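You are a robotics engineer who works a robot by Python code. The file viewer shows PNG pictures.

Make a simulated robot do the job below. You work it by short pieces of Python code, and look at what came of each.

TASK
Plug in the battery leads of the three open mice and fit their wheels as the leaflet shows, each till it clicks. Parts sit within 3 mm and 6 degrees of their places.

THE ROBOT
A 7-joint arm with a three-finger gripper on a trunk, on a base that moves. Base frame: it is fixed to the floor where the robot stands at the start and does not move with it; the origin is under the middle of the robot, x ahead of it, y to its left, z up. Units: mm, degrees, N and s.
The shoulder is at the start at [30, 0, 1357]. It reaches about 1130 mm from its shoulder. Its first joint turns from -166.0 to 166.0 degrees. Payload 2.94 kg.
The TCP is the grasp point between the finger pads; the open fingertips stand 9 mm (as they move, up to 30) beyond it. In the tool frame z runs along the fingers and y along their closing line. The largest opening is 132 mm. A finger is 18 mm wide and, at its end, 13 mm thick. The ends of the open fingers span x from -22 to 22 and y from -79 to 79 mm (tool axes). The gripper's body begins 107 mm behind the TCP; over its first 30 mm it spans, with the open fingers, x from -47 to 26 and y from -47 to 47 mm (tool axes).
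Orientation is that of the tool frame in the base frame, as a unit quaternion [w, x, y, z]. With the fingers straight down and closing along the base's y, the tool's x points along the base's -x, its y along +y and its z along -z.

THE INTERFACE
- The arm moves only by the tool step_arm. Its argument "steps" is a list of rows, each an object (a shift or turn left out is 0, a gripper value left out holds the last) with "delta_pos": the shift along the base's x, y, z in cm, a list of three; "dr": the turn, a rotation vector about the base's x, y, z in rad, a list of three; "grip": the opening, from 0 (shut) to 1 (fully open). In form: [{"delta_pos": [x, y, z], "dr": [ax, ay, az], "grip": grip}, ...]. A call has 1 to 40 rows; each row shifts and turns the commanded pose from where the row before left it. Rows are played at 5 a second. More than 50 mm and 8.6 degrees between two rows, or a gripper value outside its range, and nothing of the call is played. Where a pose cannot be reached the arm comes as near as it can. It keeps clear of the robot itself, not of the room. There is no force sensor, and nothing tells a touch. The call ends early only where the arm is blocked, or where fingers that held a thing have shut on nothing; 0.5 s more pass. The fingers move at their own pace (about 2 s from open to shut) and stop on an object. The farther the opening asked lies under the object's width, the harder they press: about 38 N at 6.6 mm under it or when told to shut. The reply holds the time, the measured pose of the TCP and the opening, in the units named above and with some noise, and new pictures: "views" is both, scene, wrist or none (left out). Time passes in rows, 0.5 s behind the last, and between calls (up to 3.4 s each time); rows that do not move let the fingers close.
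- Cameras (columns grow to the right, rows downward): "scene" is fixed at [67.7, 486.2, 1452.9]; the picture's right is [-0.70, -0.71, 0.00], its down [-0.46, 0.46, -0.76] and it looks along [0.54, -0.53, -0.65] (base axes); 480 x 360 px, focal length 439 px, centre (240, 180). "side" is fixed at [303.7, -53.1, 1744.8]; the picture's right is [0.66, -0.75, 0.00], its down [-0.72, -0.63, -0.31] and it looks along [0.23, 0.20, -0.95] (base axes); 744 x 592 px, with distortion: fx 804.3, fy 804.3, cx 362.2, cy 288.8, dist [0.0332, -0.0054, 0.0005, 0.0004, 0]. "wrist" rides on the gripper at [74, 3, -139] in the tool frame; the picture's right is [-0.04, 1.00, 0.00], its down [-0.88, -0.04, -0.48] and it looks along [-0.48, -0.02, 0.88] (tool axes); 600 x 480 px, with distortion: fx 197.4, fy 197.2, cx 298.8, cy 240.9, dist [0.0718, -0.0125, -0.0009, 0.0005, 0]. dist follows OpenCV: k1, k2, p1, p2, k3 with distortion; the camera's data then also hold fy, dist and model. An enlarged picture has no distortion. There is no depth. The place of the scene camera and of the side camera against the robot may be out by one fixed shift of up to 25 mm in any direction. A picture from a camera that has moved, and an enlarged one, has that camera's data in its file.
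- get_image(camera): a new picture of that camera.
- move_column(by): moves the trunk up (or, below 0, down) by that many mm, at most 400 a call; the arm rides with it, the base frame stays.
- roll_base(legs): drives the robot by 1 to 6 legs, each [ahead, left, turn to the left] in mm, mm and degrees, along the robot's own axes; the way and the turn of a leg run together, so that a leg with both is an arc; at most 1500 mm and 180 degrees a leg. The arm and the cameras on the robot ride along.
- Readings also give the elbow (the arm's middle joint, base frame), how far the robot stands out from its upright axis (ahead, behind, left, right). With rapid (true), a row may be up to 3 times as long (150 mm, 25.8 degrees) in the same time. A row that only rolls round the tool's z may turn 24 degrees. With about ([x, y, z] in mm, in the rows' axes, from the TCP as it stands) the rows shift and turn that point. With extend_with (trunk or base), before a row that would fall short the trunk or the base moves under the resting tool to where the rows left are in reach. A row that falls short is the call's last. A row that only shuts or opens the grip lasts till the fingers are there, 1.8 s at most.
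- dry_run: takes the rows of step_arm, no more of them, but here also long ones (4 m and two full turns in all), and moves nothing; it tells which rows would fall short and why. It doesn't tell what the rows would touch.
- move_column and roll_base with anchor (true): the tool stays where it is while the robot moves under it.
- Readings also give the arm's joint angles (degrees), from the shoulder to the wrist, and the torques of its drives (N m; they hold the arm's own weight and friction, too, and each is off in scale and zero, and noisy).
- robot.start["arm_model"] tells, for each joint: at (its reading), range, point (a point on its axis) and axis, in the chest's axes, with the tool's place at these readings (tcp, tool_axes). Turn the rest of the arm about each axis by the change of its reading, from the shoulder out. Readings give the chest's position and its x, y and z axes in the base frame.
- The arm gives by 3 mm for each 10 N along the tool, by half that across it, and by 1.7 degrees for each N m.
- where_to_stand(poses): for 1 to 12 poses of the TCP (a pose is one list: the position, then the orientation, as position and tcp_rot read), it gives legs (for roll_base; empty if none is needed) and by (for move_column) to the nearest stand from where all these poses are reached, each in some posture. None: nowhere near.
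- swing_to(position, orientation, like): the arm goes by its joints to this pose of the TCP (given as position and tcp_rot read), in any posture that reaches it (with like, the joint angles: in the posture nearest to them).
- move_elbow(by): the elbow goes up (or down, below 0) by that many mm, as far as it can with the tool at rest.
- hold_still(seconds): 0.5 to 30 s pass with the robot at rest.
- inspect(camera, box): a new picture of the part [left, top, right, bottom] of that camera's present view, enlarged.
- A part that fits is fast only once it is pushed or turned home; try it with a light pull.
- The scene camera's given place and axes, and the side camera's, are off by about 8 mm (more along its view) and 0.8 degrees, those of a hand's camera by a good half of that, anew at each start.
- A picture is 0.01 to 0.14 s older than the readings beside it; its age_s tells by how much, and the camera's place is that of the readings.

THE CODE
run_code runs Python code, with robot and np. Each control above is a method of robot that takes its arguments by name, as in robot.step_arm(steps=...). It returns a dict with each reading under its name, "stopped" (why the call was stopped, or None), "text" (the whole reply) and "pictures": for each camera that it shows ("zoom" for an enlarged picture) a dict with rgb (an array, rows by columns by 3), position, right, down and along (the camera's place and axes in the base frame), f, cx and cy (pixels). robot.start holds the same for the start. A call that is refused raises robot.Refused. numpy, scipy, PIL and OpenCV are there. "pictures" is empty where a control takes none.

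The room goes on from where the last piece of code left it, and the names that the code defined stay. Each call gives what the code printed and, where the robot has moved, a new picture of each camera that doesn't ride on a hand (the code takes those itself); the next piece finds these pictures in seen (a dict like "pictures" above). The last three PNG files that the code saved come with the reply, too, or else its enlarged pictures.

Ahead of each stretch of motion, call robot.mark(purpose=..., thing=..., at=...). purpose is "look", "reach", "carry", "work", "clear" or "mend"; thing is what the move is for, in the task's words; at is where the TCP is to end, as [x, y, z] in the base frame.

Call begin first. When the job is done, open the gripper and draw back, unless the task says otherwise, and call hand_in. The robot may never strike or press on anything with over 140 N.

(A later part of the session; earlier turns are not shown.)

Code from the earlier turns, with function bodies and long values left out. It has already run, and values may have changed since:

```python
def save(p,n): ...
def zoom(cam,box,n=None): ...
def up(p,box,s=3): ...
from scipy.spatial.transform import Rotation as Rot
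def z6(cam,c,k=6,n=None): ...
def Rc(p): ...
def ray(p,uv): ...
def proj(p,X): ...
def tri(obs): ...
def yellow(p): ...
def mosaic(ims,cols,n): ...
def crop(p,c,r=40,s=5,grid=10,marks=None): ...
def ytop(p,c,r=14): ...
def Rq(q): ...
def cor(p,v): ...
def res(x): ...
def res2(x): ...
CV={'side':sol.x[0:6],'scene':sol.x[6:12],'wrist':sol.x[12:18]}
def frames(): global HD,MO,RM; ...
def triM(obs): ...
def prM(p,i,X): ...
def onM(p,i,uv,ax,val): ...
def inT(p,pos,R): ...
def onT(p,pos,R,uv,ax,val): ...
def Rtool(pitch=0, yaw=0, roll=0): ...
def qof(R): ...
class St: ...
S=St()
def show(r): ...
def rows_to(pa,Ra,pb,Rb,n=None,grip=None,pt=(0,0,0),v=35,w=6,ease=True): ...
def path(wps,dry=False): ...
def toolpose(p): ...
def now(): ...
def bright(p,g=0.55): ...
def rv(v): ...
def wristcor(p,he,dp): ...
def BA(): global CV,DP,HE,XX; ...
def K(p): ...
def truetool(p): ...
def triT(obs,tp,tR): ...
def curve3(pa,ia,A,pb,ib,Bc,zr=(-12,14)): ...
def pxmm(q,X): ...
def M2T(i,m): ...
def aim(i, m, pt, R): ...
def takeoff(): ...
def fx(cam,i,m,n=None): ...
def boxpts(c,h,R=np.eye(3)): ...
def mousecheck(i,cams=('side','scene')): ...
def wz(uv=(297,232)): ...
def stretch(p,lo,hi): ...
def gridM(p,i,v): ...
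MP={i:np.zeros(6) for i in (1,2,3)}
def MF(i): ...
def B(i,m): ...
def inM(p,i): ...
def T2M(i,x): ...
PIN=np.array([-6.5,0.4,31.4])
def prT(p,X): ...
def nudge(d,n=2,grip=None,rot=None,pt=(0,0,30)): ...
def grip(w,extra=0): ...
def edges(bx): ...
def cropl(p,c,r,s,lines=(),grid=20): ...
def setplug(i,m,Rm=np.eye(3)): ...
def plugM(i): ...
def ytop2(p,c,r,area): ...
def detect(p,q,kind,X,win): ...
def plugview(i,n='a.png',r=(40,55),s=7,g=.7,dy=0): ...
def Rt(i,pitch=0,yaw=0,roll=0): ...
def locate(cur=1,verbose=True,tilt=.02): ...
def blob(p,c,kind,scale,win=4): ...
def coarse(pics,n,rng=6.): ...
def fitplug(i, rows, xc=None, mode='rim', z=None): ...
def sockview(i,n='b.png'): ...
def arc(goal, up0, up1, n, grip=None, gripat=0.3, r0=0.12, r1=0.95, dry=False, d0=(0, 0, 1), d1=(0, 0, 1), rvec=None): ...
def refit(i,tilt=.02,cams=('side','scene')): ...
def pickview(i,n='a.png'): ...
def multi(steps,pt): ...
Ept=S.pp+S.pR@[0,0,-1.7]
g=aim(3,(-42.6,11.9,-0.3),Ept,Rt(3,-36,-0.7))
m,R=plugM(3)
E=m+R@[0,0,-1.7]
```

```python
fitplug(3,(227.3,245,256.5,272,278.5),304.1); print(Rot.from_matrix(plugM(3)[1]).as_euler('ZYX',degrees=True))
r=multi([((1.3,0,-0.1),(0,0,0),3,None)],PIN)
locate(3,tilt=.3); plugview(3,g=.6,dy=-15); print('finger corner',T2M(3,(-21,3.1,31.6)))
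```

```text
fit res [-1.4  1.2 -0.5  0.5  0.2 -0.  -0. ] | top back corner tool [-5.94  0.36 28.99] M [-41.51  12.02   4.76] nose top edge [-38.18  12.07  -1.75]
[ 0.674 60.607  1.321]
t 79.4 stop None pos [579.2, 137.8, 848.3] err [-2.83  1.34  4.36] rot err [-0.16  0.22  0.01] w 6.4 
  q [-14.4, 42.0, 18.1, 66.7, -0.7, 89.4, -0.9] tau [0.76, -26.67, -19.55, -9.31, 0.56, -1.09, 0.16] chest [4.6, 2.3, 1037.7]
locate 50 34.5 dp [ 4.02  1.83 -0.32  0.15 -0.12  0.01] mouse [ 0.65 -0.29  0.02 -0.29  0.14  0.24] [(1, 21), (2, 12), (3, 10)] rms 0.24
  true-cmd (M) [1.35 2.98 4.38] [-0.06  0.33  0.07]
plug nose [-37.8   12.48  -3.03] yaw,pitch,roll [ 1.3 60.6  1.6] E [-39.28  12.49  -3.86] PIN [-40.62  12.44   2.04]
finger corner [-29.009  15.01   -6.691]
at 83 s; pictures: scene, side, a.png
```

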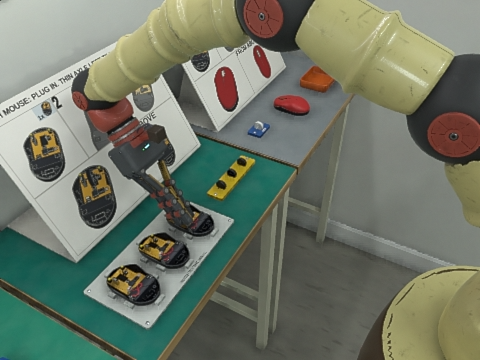

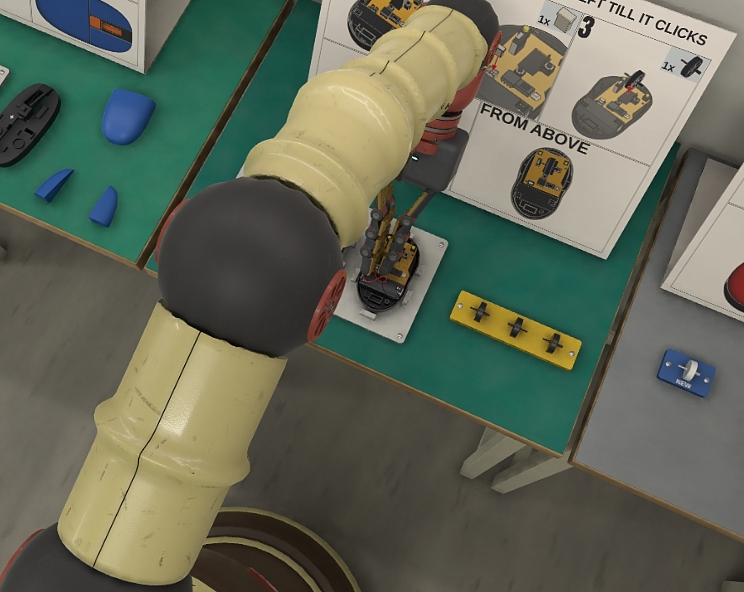

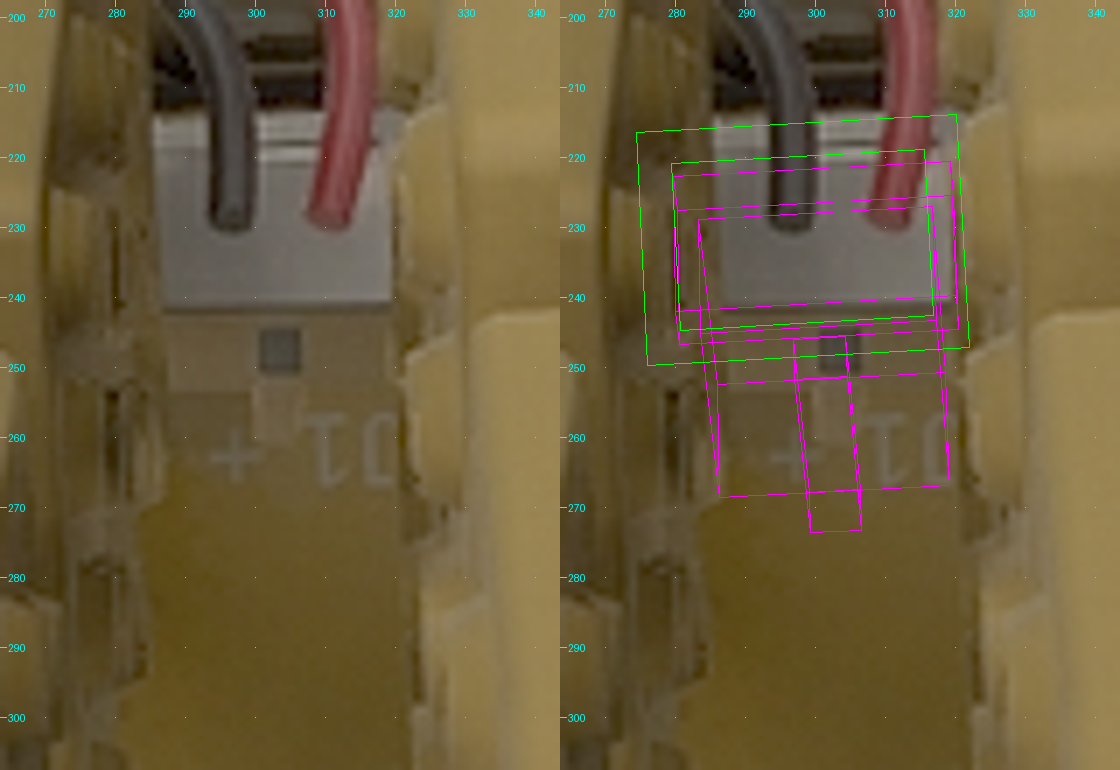

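```python
POSE={}
def K(p):
    if p['cam']=='wrist':
        n=p['pose']
        if n>50:
            if n not in POSE: POSE[n]={k:p[k] for k in('position','right','down','along')}
            p={**p,**POSE[n]}
        return wristcor(p,HE,DP[n])
    return cor(p,CV[p['cam']])
locate(3,tilt=.3); plugview(3,g=.6,dy=-15)
```

```text
locate 51 42.0 dp [ 4.72  1.5   1.07  0.13 -0.19 -0.11] mouse [ 0.66 -0.35  0.03 -0.23  0.1   0.26] [(1, 21), (2, 23), (3, 9)] rms 0.33
  true-cmd (M) [2.47 2.93 4.18] [-0.04  0.03 -0.03]
plug nose [-36.63  12.48  -3.22] yaw,pitch,roll [ 1.  60.3  1.5] E [-38.1   12.5   -4.06] PIN [-39.47  12.45   1.84]
at 89 s; pictures: a.png
```

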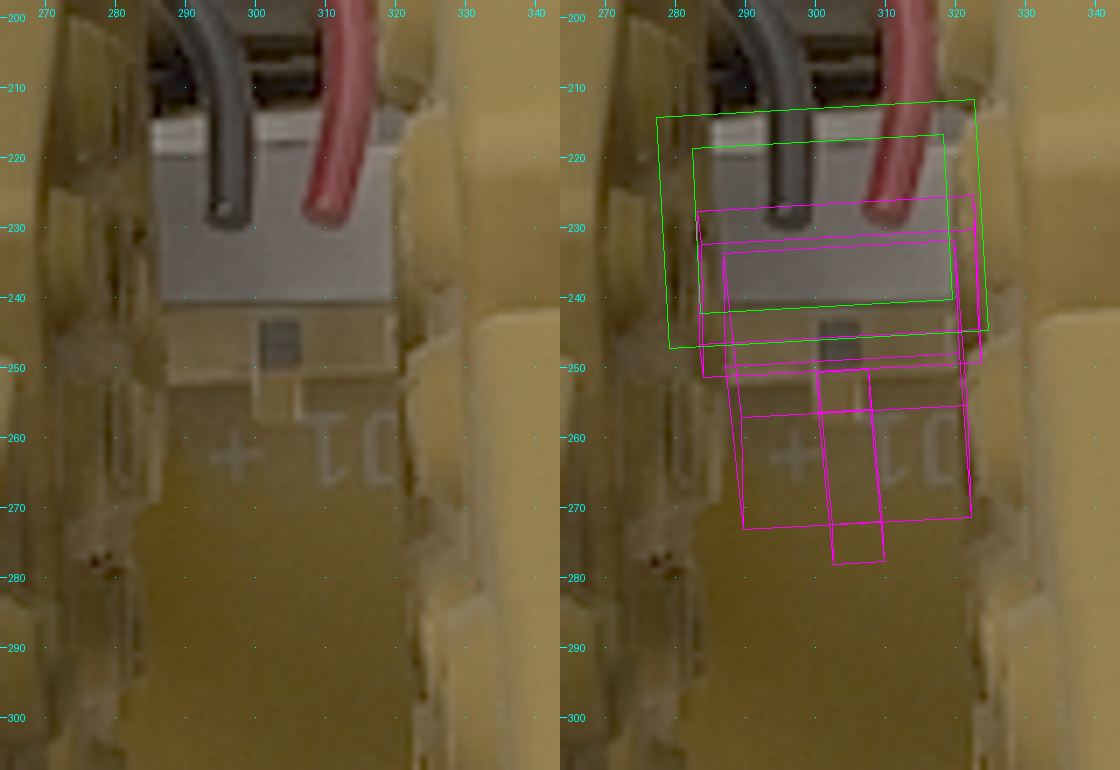

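```python
fitplug(3,(218.7,240.5,249.7,251.5,258),303.5); m,R=plugM(3); print(Rot.from_matrix(R).as_euler('ZYX',degrees=True))
NT=S.pp+S.pR@[0,0,1.7]; CPT=S.pp+S.pR@[-7.3,0,2]
S.off=RM@np.array([2.2,2.7,1.9]); S.oR=rv(RM@[-.2,0,0]); MP[3][2:5]=0
r=path([aim(3,T2M(3,NT)+[-.3,0,0.2],NT,Rt(3,-36,-0.3))|dict(n=3),aim(3,(-40.7,12,-2.5),NT,Rt(3,-29.5,-0.3))|dict(n=5)])
locate(3); plugview(3,g=.6,dy=-15); print('NT',T2M(3,NT),'C',T2M(3,CPT))
```

```text
fit res [-2.3  2.2 -0.3 -0.7  1.2 -0.  -0. ] | top back corner tool [-5.28  0.3  29.11] M [-39.11  12.34   4.4 ] nose top edge [-38.78  12.43  -2.9 ]
[ 8.502 85.004  8.84 ]
t 94.7 stop None pos [575.3, 136.1, 849.1] err [-1.36  1.36  1.24] rot err [-0.02 -0.06 -0.19] w 6.4 
  q [-14.4, 35.3, 20.7, 72.6, -0.7, 80.5, -1.4] tau [1.3, -27.71, -21.06, -9.97, 0.42, 0.9, 0.1] chest [6.0, 1.5, 1038.6]
locate 52 43.4 dp [ 3.63  0.55  0.49  0.08 -0.01 -0.02] mouse [ 0.23  0.08 -0.01  0.    0.    0.5 ] [(1, 20), (2, 22), (3, 11)] rms 0.19
  true-cmd (M) [1.88 2.85 1.94] [-0.06  0.01 -0.17]
plug nose [-42.21  11.68  -2.79] yaw,pitch,roll [ 2.7 78.5  2.6] E [-43.88  11.68  -3.13] PIN [-41.77  11.71   2.17]
NT [-40.545  11.675  -2.456] C [-41.702  11.608   4.758]
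at 95 s; pictures: scene, side, a.png
```

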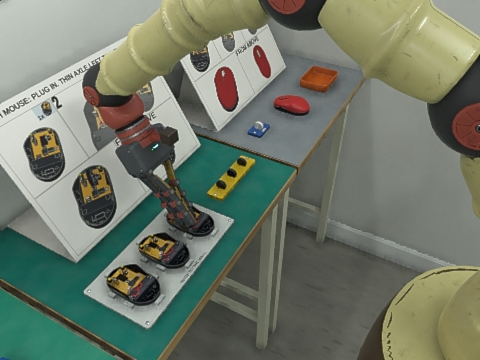

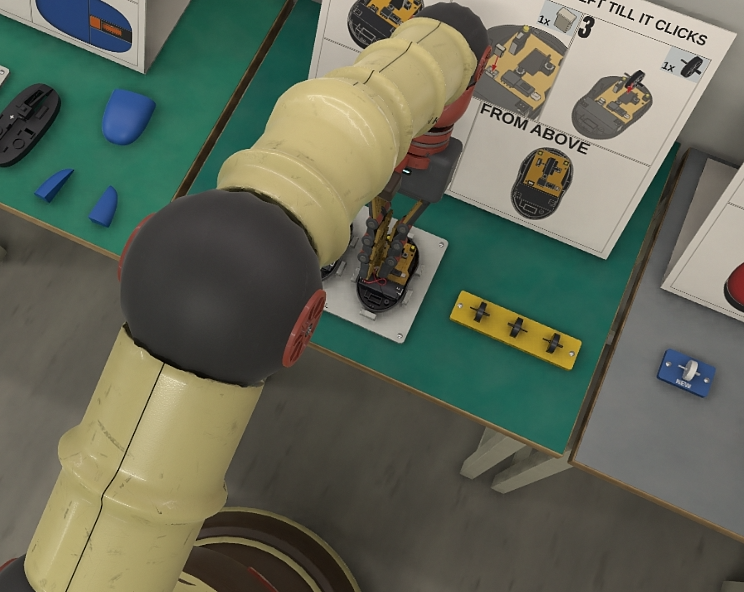

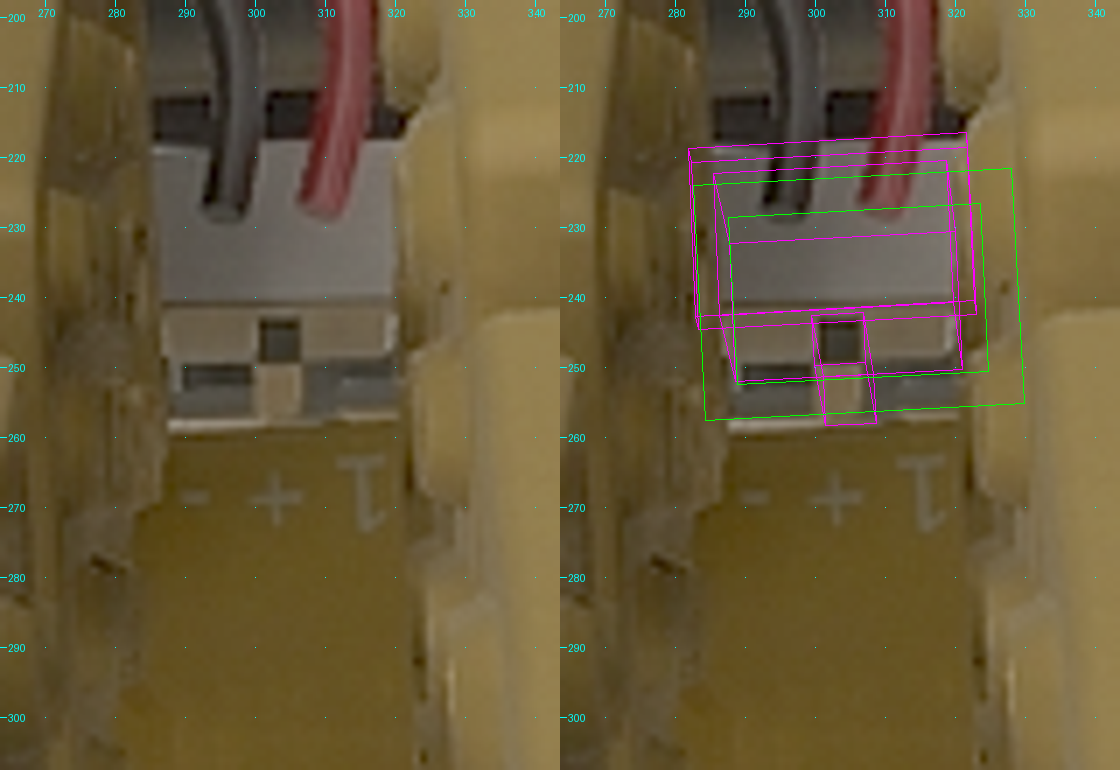

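```python
r=multi([((0,.6,0),(0,0,0),2,None),((0.2,0,-2.8),(0,0,0),4,None)],CPT)
locate(3); plugview(3,g=.6,dy=-18); print('NT',T2M(3,NT),'C',T2M(3,CPT),'finger corner',T2M(3,(-21,3.1,31.6)))
```

```text
t 96.0 stop None pos [575.0, 136.5, 848.6] err [-1.68  1.13  3.54] rot err [-0.01  0.09 -0.06] w 6.4 
  q [-14.4, 35.5, 20.6, 72.5, -0.6, 80.6, -1.5] tau [2.51, -26.09, -19.38, -9.17, 0.11, 0.18, 0.12] chest [5.2, 2.9, 1038.7]
locate 53 43.7 dp [ 3.63  0.49  0.56  0.09  0.01 -0.01] mouse [ 0.26  0.04 -0.   -0.    0.    0.37] [(1, 21), (2, 23), (3, 9)] rms 0.17
  true-cmd (M) [1.38 2.7  4.33] [ 0.05  0.09 -0.19]
plug nose [-42.57  12.19  -3.21] yaw,pitch,roll [ 3.3 78.6  3.2] E [-44.23  12.19  -3.55] PIN [-42.12  12.22   1.75]
NT [-40.9    12.191  -2.875] C [-42.046  12.108   4.341] finger corner [-29.579  14.818  -5.571]
at 96 s; pictures: scene, side, a.png
```

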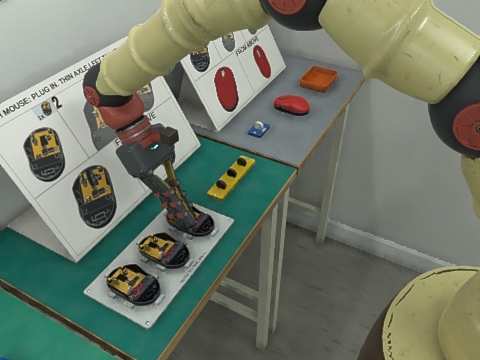

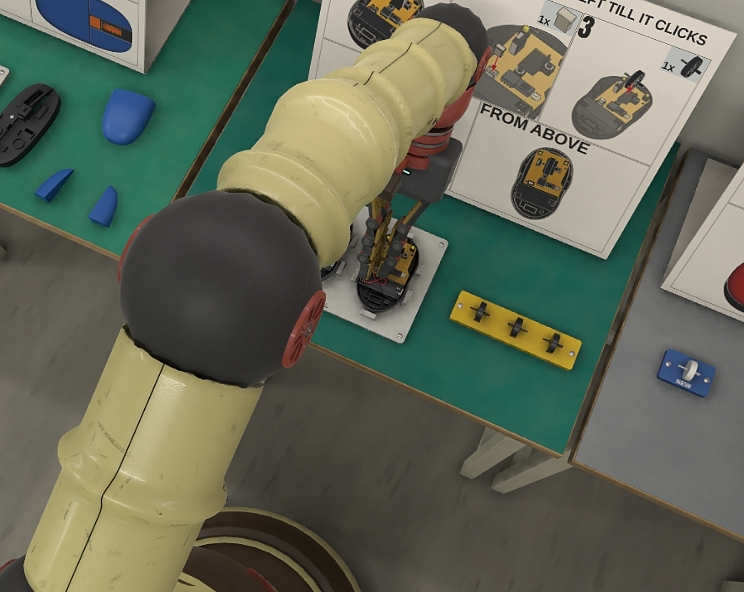

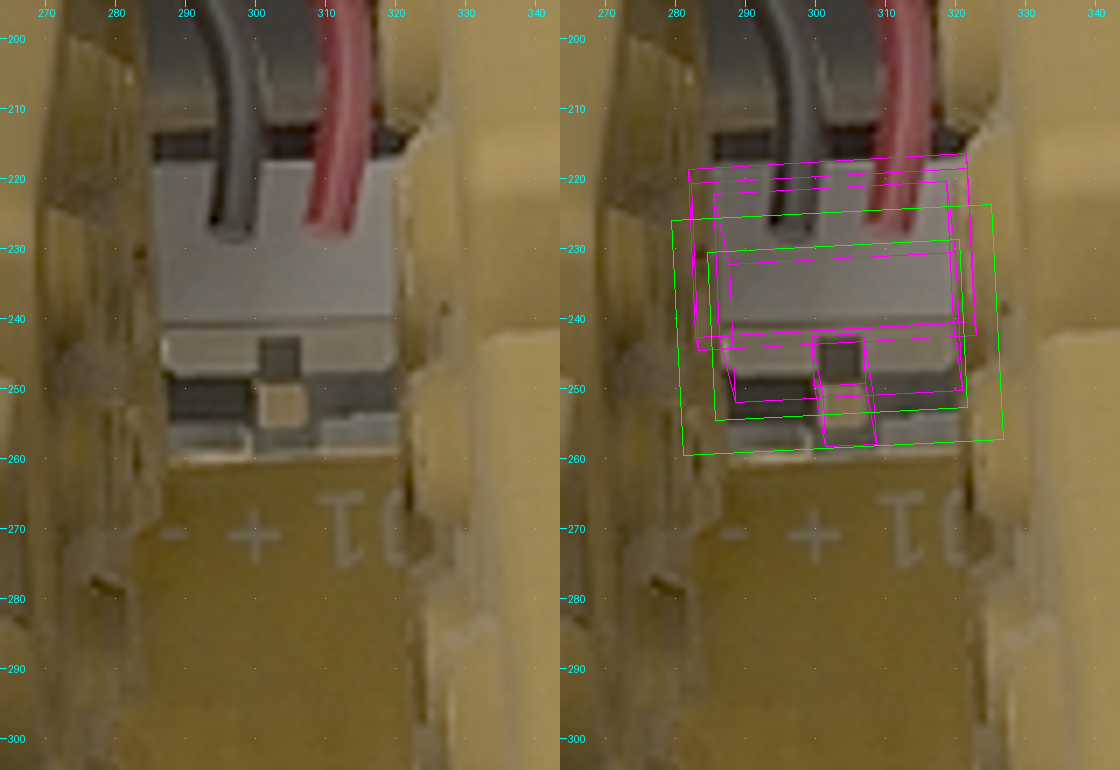

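```python
r=multi([((0.55,0,2.0),(0,0,0),3,None)],CPT)
locate(3); plugview(3,g=.6,dy=-18); print('NT',T2M(3,NT),'C',T2M(3,CPT),'finger corner',T2M(3,(-21,3.1,31.6)))
```

```text
t 96.9 stop None pos [575.1, 137.2, 847.7] err [-2.11  1.67  0.64] rot err [-0.12  0.07 -0.03] w 6.4 
  q [-14.4, 35.4, 20.7, 72.5, -0.7, 80.4, -1.4] tau [0.87, -28.54, -20.74, -9.27, 0.23, 0.84, 0.11] chest [6.5, 4.0, 1038.3]
locate 54 43.7 dp [ 3.56 -0.27  1.74  0.1  -0.05  0.04] mouse [-0.03  0.06 -0.   -0.    0.    0.5 ] [(1, 19), (2, 22), (3, 11)] rms 0.18
  true-cmd (M) [1.9  2.55 2.47] [-0.02 -0.05 -0.18]
plug nose [-41.16  12.    -3.06] yaw,pitch,roll [ 2.8 78.5  2.8] E [-42.83  12.    -3.4 ] PIN [-40.73  12.03   1.9 ]
NT [-39.499  11.997  -2.725] C [-40.663  11.925   4.488] finger corner [-28.166  14.597  -5.396]
at 97 s; pictures: scene, side, a.png
```

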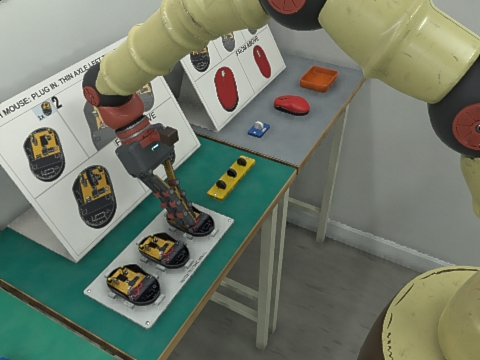

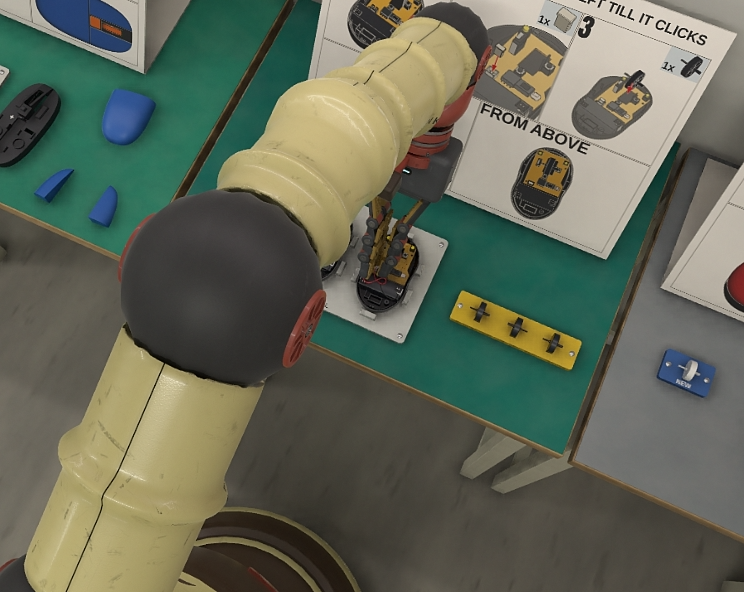

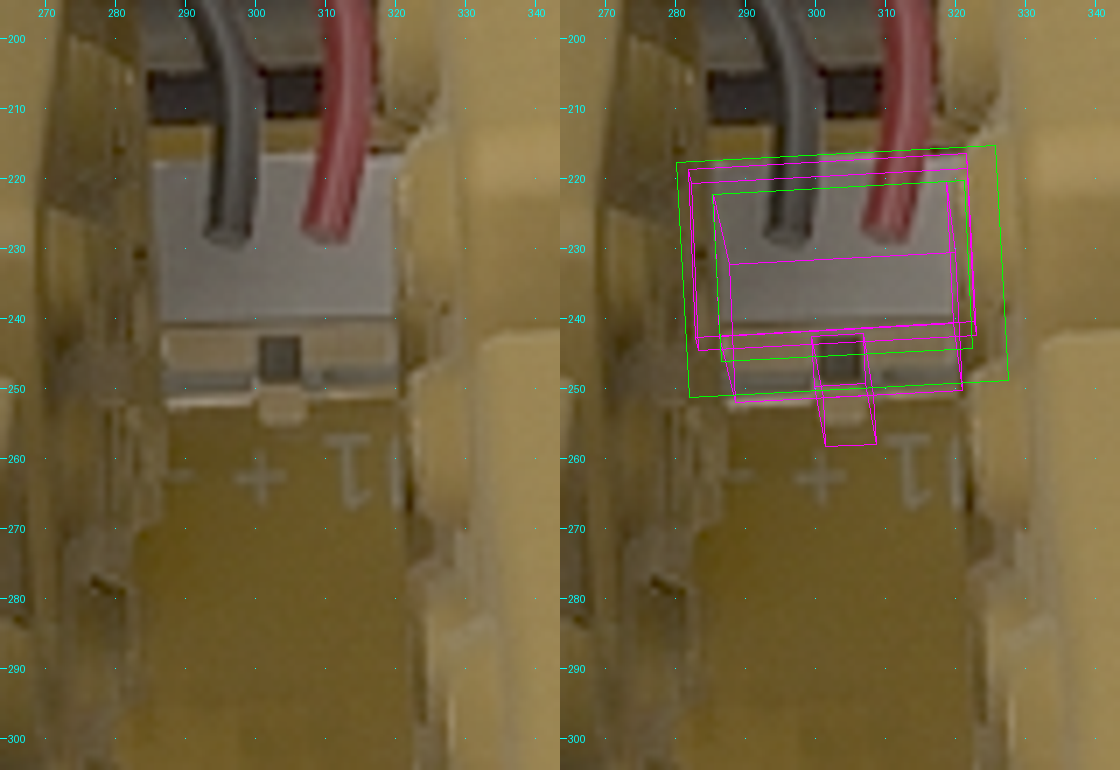

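```python
r=multi([((-0.8,0,-0.3),(0,0,0),3,None)],CPT)
locate(3); plugview(3,g=.6,dy=-18); print('NT',T2M(3,NT),'C',T2M(3,CPT),'finger corner',T2M(3,(-21,3.1,31.6)))
```

```text
t 98.0 stop None pos [573.4, 138.0, 848.0] err [-3.04  2.7   1.24] rot err [-0.08 -0.18 -0.04] w 6.4 
  q [-14.5, 35.2, 20.8, 72.8, -0.7, 80.3, -1.4] tau [0.8, -28.02, -20.95, -9.23, 0.38, 1.05, 0.17] chest [6.5, 3.9, 1038.3]
locate 55 43.5 dp [ 1.88  0.69  0.59  0.09 -0.05 -0.04] mouse [-1.01  0.47 -0.   -0.    0.    1.25] [(1, 21), (2, 22), (3, 11)] rms 0.19
  true-cmd (M) [0.75 3.28 2.13] [-0.02 -0.02 -0.18]
plug nose [-41.98  12.34  -3.7 ] yaw,pitch,roll [ 2.1 78.5  2.9] E [-43.64  12.36  -4.04] PIN [-41.54  12.36   1.26]
NT [-40.31   12.313  -3.36 ] C [-41.471  12.255   3.853] finger corner [-28.946  14.767  -6.038]
at 98 s; pictures: scene, side, a.png
```

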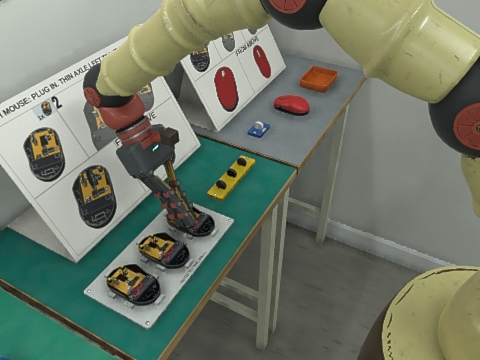

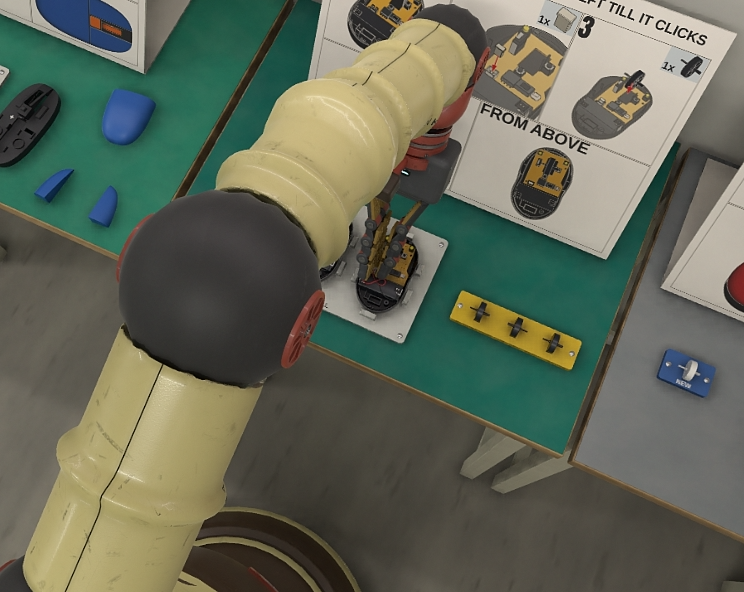

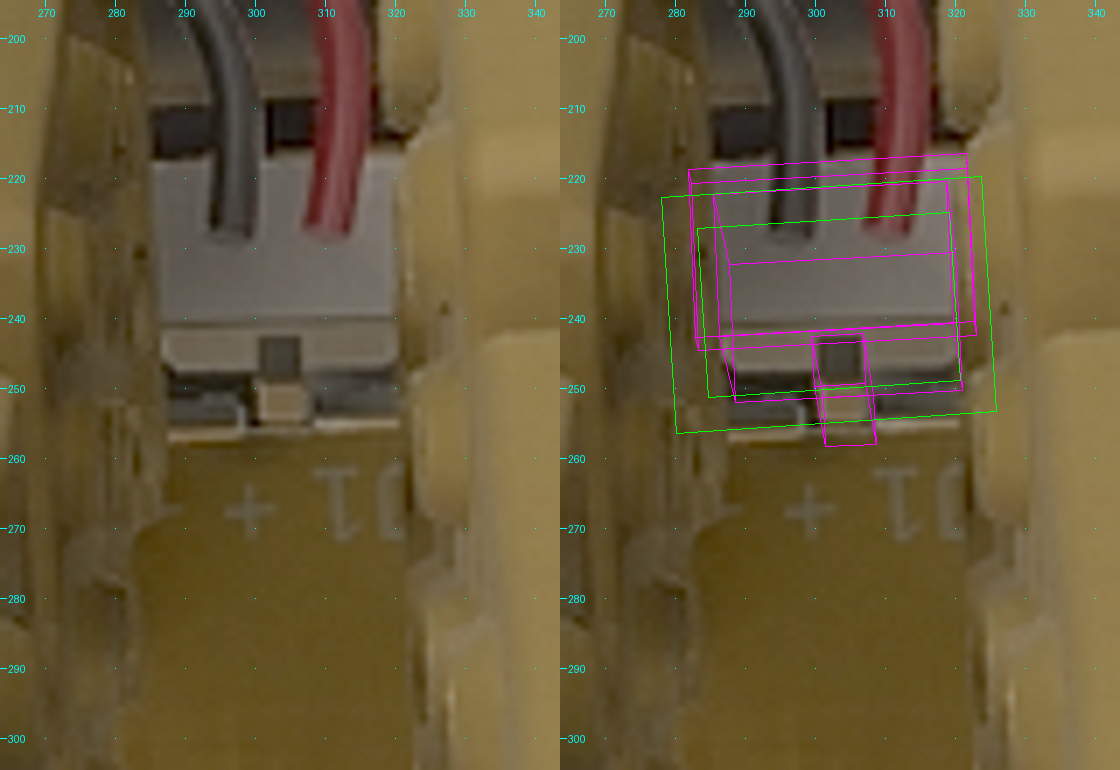

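```python
r=multi([((0.9,-0.3,-1.8),(0,-1,0),4,None),((2.6,0,-1.3),(0,-6.5,0),6,None)],CPT)
locate(3,tilt=.2); plugview(3,g=.6,dy=-22); print('C',T2M(3,CPT),'finger corner',T2M(3,(-21,3.1,31.6)))
```

```text
t 100.4 stop None pos [571.9, 136.9, 847.4] err [-4.4   1.95  2.71] rot err [-0.35 -0.07 -0.14] w 6.4 
  q [-14.5, 29.5, 23.2, 77.9, -0.7, 71.1, -1.3] tau [1.36, -25.83, -21.36, -10.76, 0.38, 0.12, 0.12] chest [5.6, 3.9, 1038.0]
locate 56 37.8 dp [ 2.58 -0.29  0.22 -0.13 -0.01 -0.06] mouse [ 0.73  0.54 -0.11 -0.08 -0.03 -0.75] [(1, 14), (2, 15), (3, 6)] rms 0.14
  true-cmd (M) [-0.41  3.49  3.22] [-0.33  0.09 -0.18]
plug nose [-40.82  12.13  -5.61] yaw,pitch,roll [ 2.1 71.1  0.7] E [-42.43  12.09  -6.16] PIN [-41.02  12.18  -0.63]
C [-41.288  12.084   1.942] finger corner [-27.692  15.007  -6.281]
at 100 s; pictures: scene, side, a.png
```

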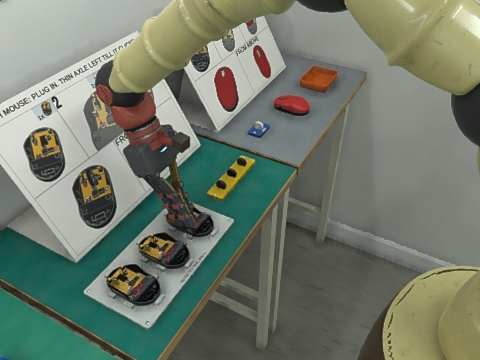

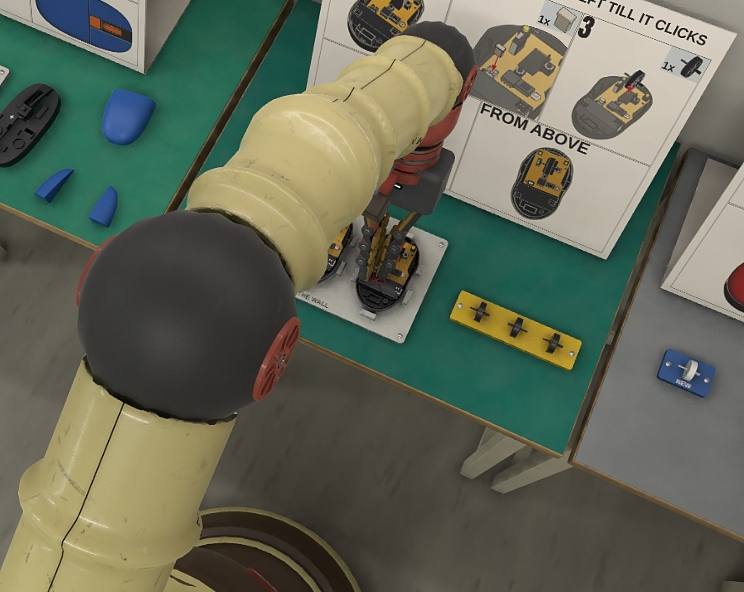

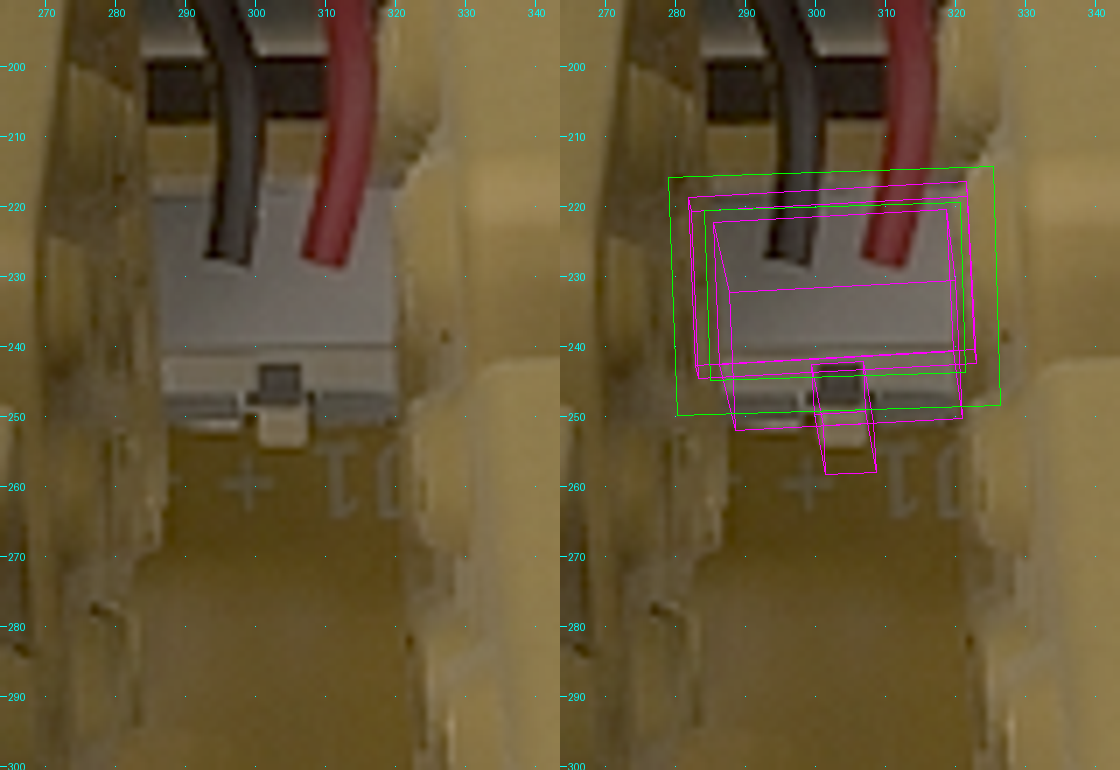

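```python
r=multi([((1.4,0,-1.0),(0,-.5,0),4,None),((-0.4,0,-2.3),(0,0,0),4,None)],CPT)
locate(3,tilt=.1); plugview(3,g=.6,dy=-22); print('C',T2M(3,CPT),'finger corner',T2M(3,(-21,3.1,31.6))); sockview(3)
```

```text
t 102.0 stop None pos [572.0, 136.9, 845.0] err [-5.02  1.74  3.56] rot err [-0.48  0.52 -0.03] w 6.4 
  q [-14.4, 29.9, 23.1, 77.5, -0.7, 71.2, -1.3] tau [1.63, -24.83, -20.57, -10.4, 0.34, -0.95, 0.1] chest [5.2, 3.7, 1038.1]
locate 57 37.9 dp [ 3.11  0.41  0.65 -0.13 -0.04  0.01] mouse [ 0.75  0.63  0.   -0.01  0.01 -1.31] [(1, 14), (2, 16), (3, 7)] rms 0.1
  true-cmd (M) [0.04 3.31 5.28] [-0.26  0.64 -0.19]
plug nose [-39.54  11.91  -7.03] yaw,pitch,roll [ 2.6 71.2  0.7] E [-41.15  11.86  -7.57] PIN [-39.74  11.97  -2.05]
C [-39.999  11.867   0.529] finger corner [-26.435  14.92   -7.699]
at 102 s; pictures: scene, side, a.png, b.png
```

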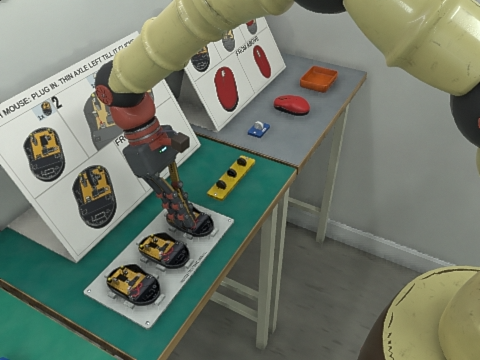

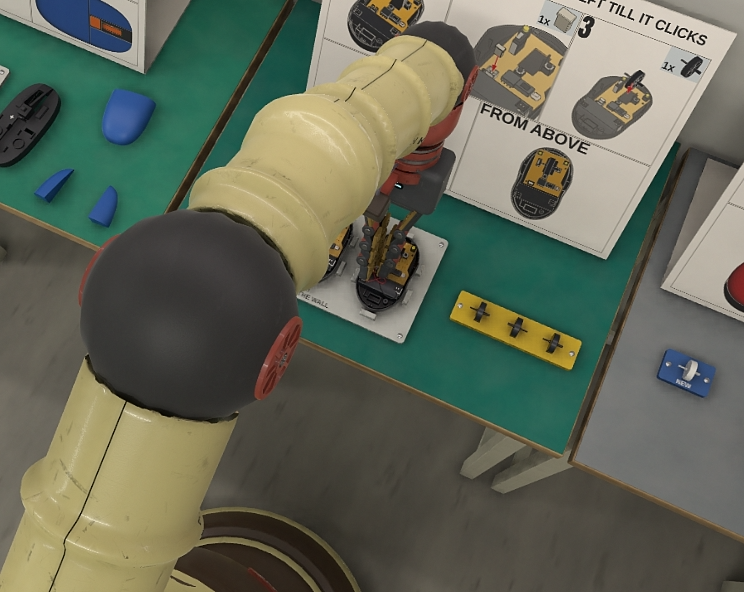

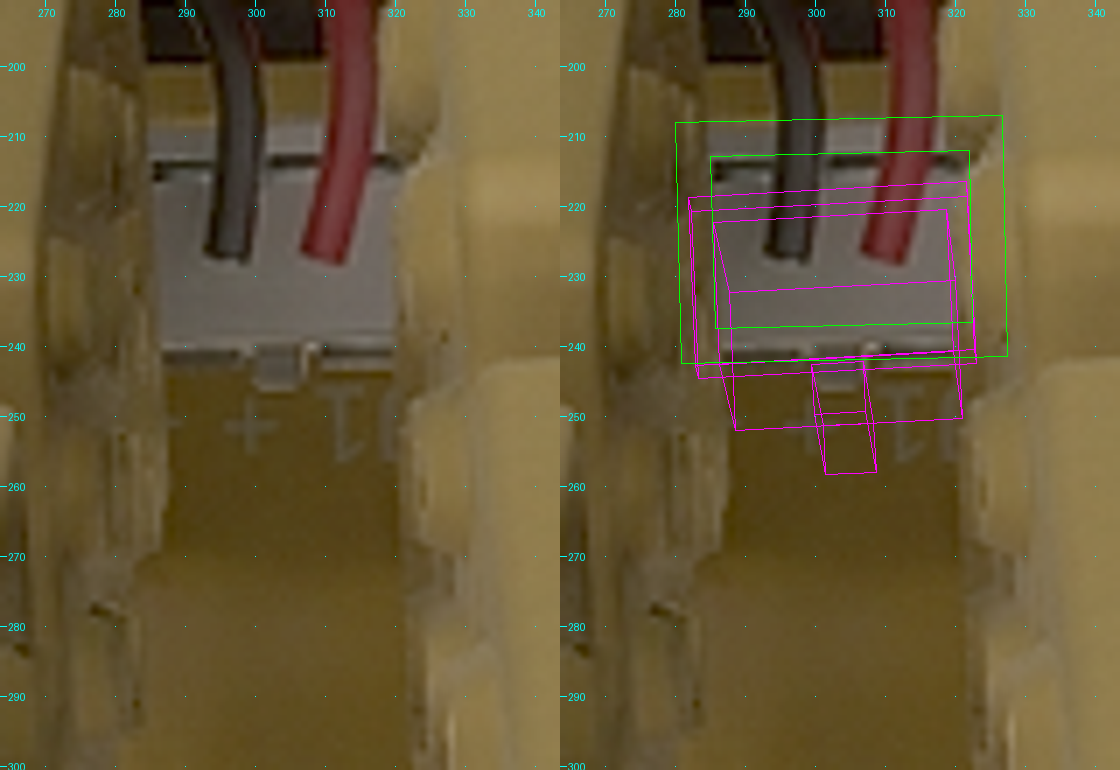

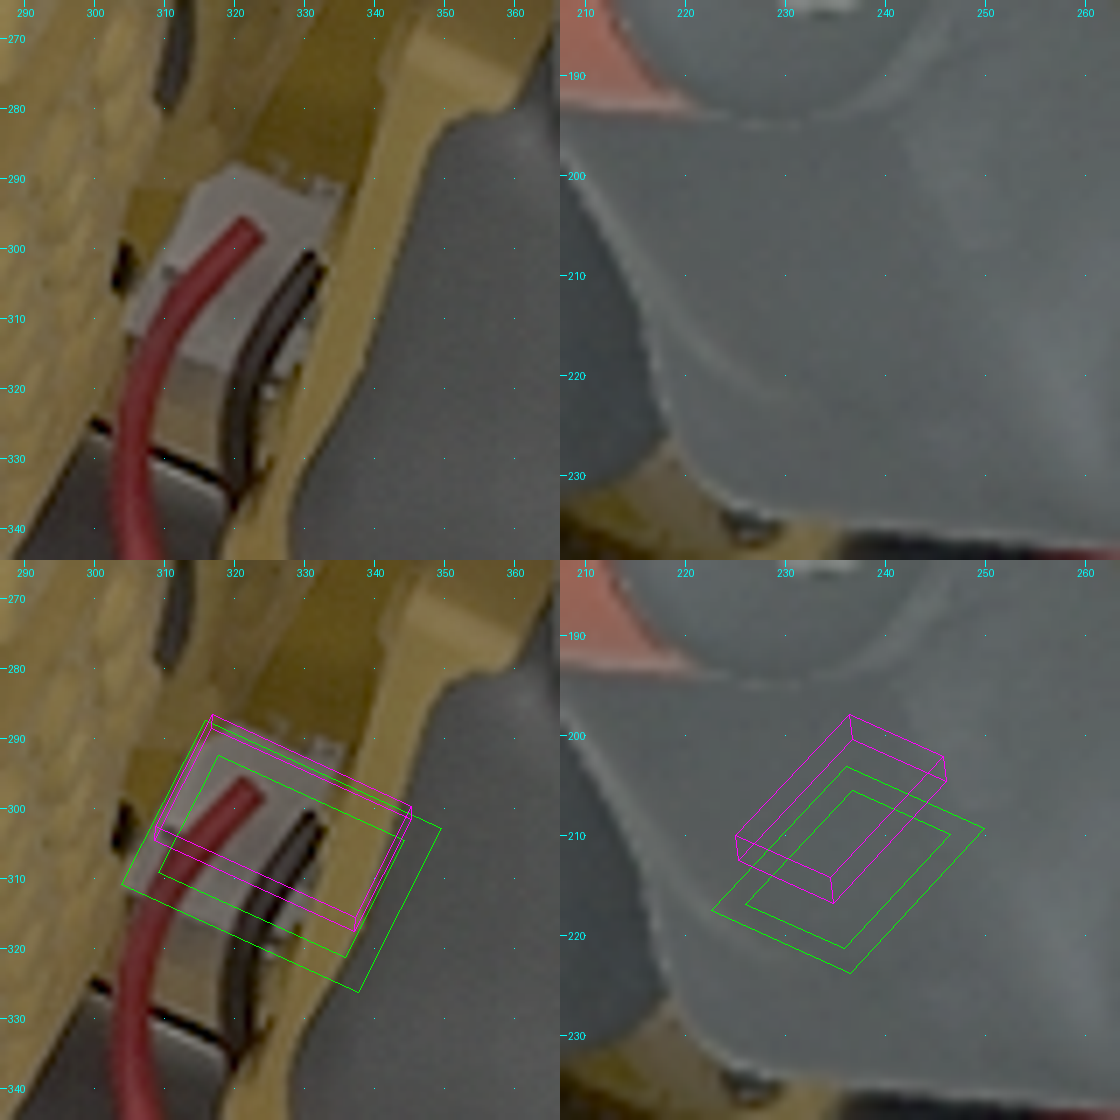

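```python
r=multi([((-1.2,0,0),(0,0,0),2,None),((0,0,4.3),(0,0,0),4,None)],CPT)
locate(3,tilt=1.5); plugview(3,g=.6,dy=-22); print('C',T2M(3,CPT),'finger corner',T2M(3,(-21,3.1,31.6)))
```

```text
t 103.7 stop None pos [572.6, 138.1, 846.7] err [-3.27  3.28  0.96] rot err [-0.21  0.22 -0.06] w 6.4 
  q [-14.4, 29.3, 23.2, 78.1, -0.6, 70.8, -1.4] tau [1.65, -26.89, -21.23, -10.0, 0.44, 0.54, 0.13] chest [7.0, 2.1, 1039.9]
locate 58 39.6 dp [ 2.98 -0.52  1.66  0.04 -0.25  0.02] mouse [ 0.57  0.94  1.66 -0.1   0.18 -0.8 ] [(1, 15), (2, 15), (3, 7)] rms 0.11
  true-cmd (M) [0.68 3.69 2.57] [-0.11  0.06 -0.18]
plug nose [-39.73  11.98  -7.01] yaw,pitch,roll [ 2.7 70.4  1.4] E [-41.33  11.95  -7.58] PIN [-39.99  12.02  -2.04]
C [-40.286  11.907   0.537] finger corner [-26.59   14.877  -7.5  ]
at 104 s; pictures: scene, side, a.png
```

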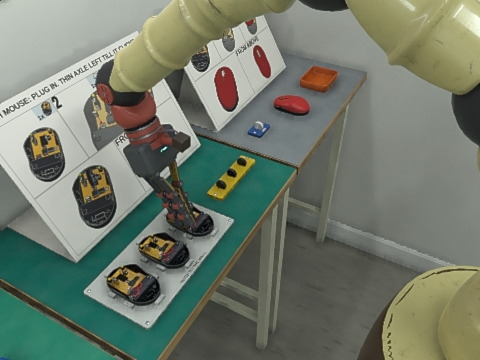

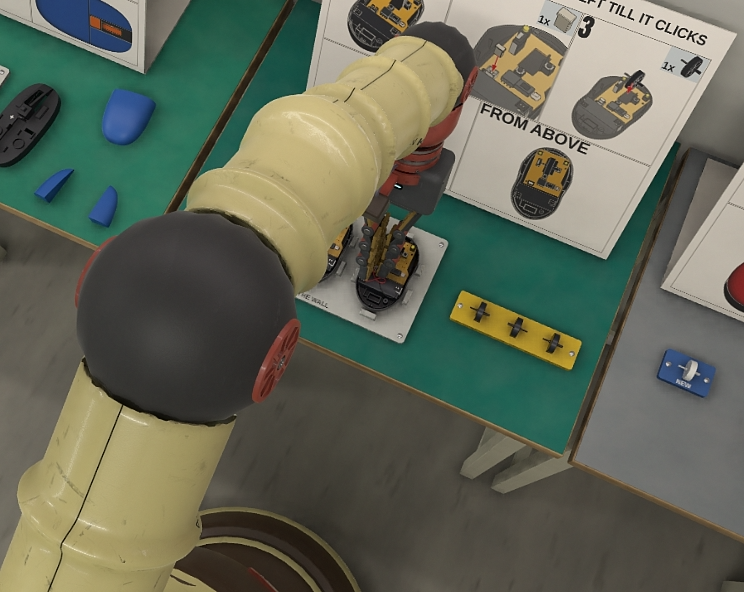

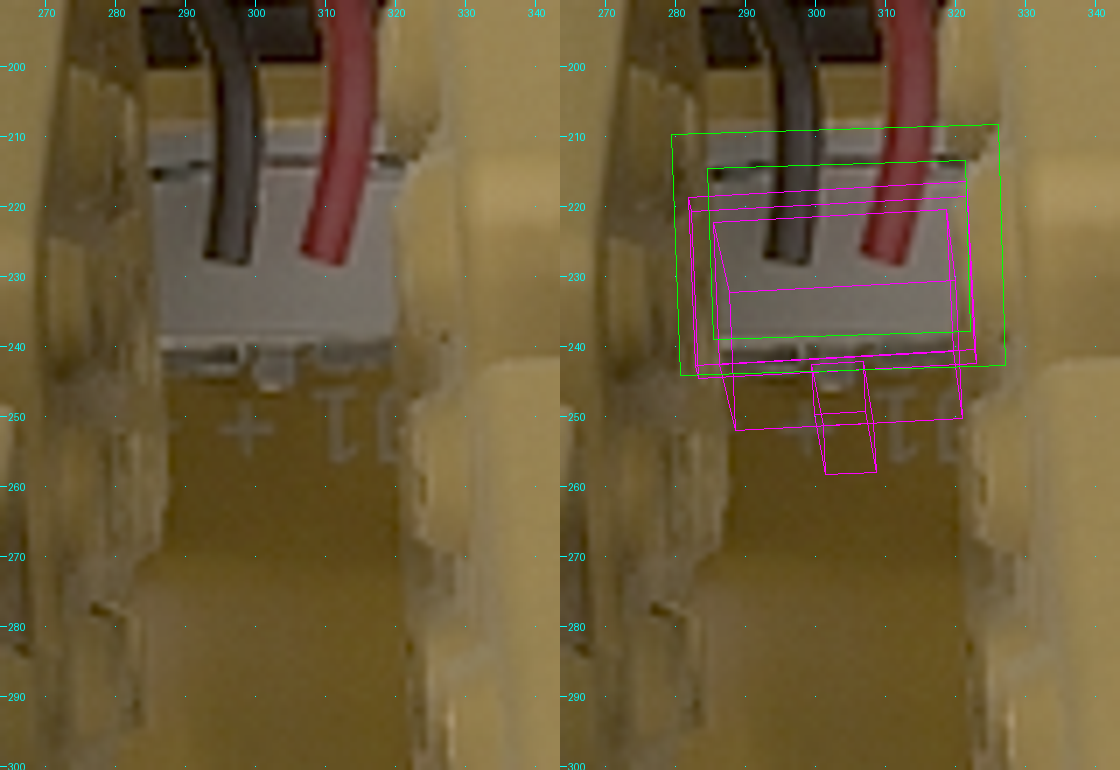

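```python
robot.mark(purpose='clear',thing='battery lead plug of the right mouse',at=(S.pos+[0,0,22]).tolist())
r=multi([((0,-0.4,-1.8),(0,0,0),3,None),((0,-0.3,0),(0,0,0),4,9.6)],CPT)
MP[3][2:5]=0; MO[0]=MO[3].copy(); MP[0]=np.zeros(6)   # frame 0: the rack, fixed
WH={1:np.array([-39.35,-121.05,-4.88]),2:np.array([-39.35,-167.05,-4.88]),3:np.array([-39.35,-213.05,-4.88])}
WC=np.array([0.4,0.4,37.6])
S.off=RM@np.array([-0.5,2.7,2.5]); S.oR=rv([0,0,-.15])
g=aim(0,WH[1]+[0,0,2.5],WC,Rt(0,0))
robot.mark(purpose='reach',thing='first wheel',at=(g['p']-[0,0,2.5]).tolist())
r=arc(g,42,38,16,grip=17,gripat=.3)
S.sd,S.sc=refit(3); sockview(3)
locate(3); print(T2M(0,WC)-WH[1])
def wheelE():
    E=[]
    for y,r in ((3.5,12.1),(2.8,12.75),(-2.8,12.75),(-3.5,12.1),(13.5,.95),(5.5,1.6),(-11.5,1.5)):
        C=np.array([[r*np.cos(t),y,r*np.sin(t)] for t in np.linspace(0,2*np.pi,37)]); E+=list(zip(C[:-1],C[1:]))
    E+=[((0,13.5,0),(0,-11.5,0))]
    return np.array(E,float).reshape(-1,3)
WE=wheelE()
def rackview(k,flip=1,n='a.png'):
    X=WE*[1,flip,1]+WH[k]; p=wz((297,222)); sc=fx('scene',0,WH[k]); sd=fx('side',0,WH[k])
    mosaic([cropl(bright(q,.6),prM(q,0,WH[k])[0],r,s,[(prM(q,0,X),(255,0,255))]) for q,r,s in ((p,100,3),(sc,50,6),(sd,100,3))],3,n)
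rackview(1)
```

```text
t 105.3 stop None pos [573.6, 136.5, 846.0] err [-2.46  2.35  2.06] rot err [-0.21  0.22 -0.06] w 9.6 
  q [-14.3, 29.4, 23.2, 78.0, -0.6, 70.8, -1.5] tau [1.98, -26.97, -21.25, -9.6, 0.42, 0.49, 0.06] chest [6.9, 2.2, 1039.9]
t 109.0 stop None pos [606.5, 8.2, 851.7] err [-2.66  2.11  1.87] rot err [-0.24  0.08 -0.05] w 16.9 
  q [-0.8, 16.0, 28.9, 89.6, -0.1, 45.3, -15.5] tau [1.86, -22.3, -20.52, -10.18, 0.28, -0.42, 0.12] chest [5.4, 1.4, 1038.7]
mouse 3 [ 0.21  0.62 -0.   -0.    0.    0.29] 12 0.15
locate 59 41.9 dp [ 1.    0.66  0.9   0.05 -0.04 -0.08] mouse [ 0.2   0.62 -0.   -0.01  0.    0.28] [(1, 0), (2, 16), (3, 32)] rms 0.16
  true-cmd (M) [-0.27  3.01  2.95] [-0.02  0.32 -0.1 ]
[0.192 0.312 2.957]
at 109 s; pictures: scene, side, b.png, a.png
```

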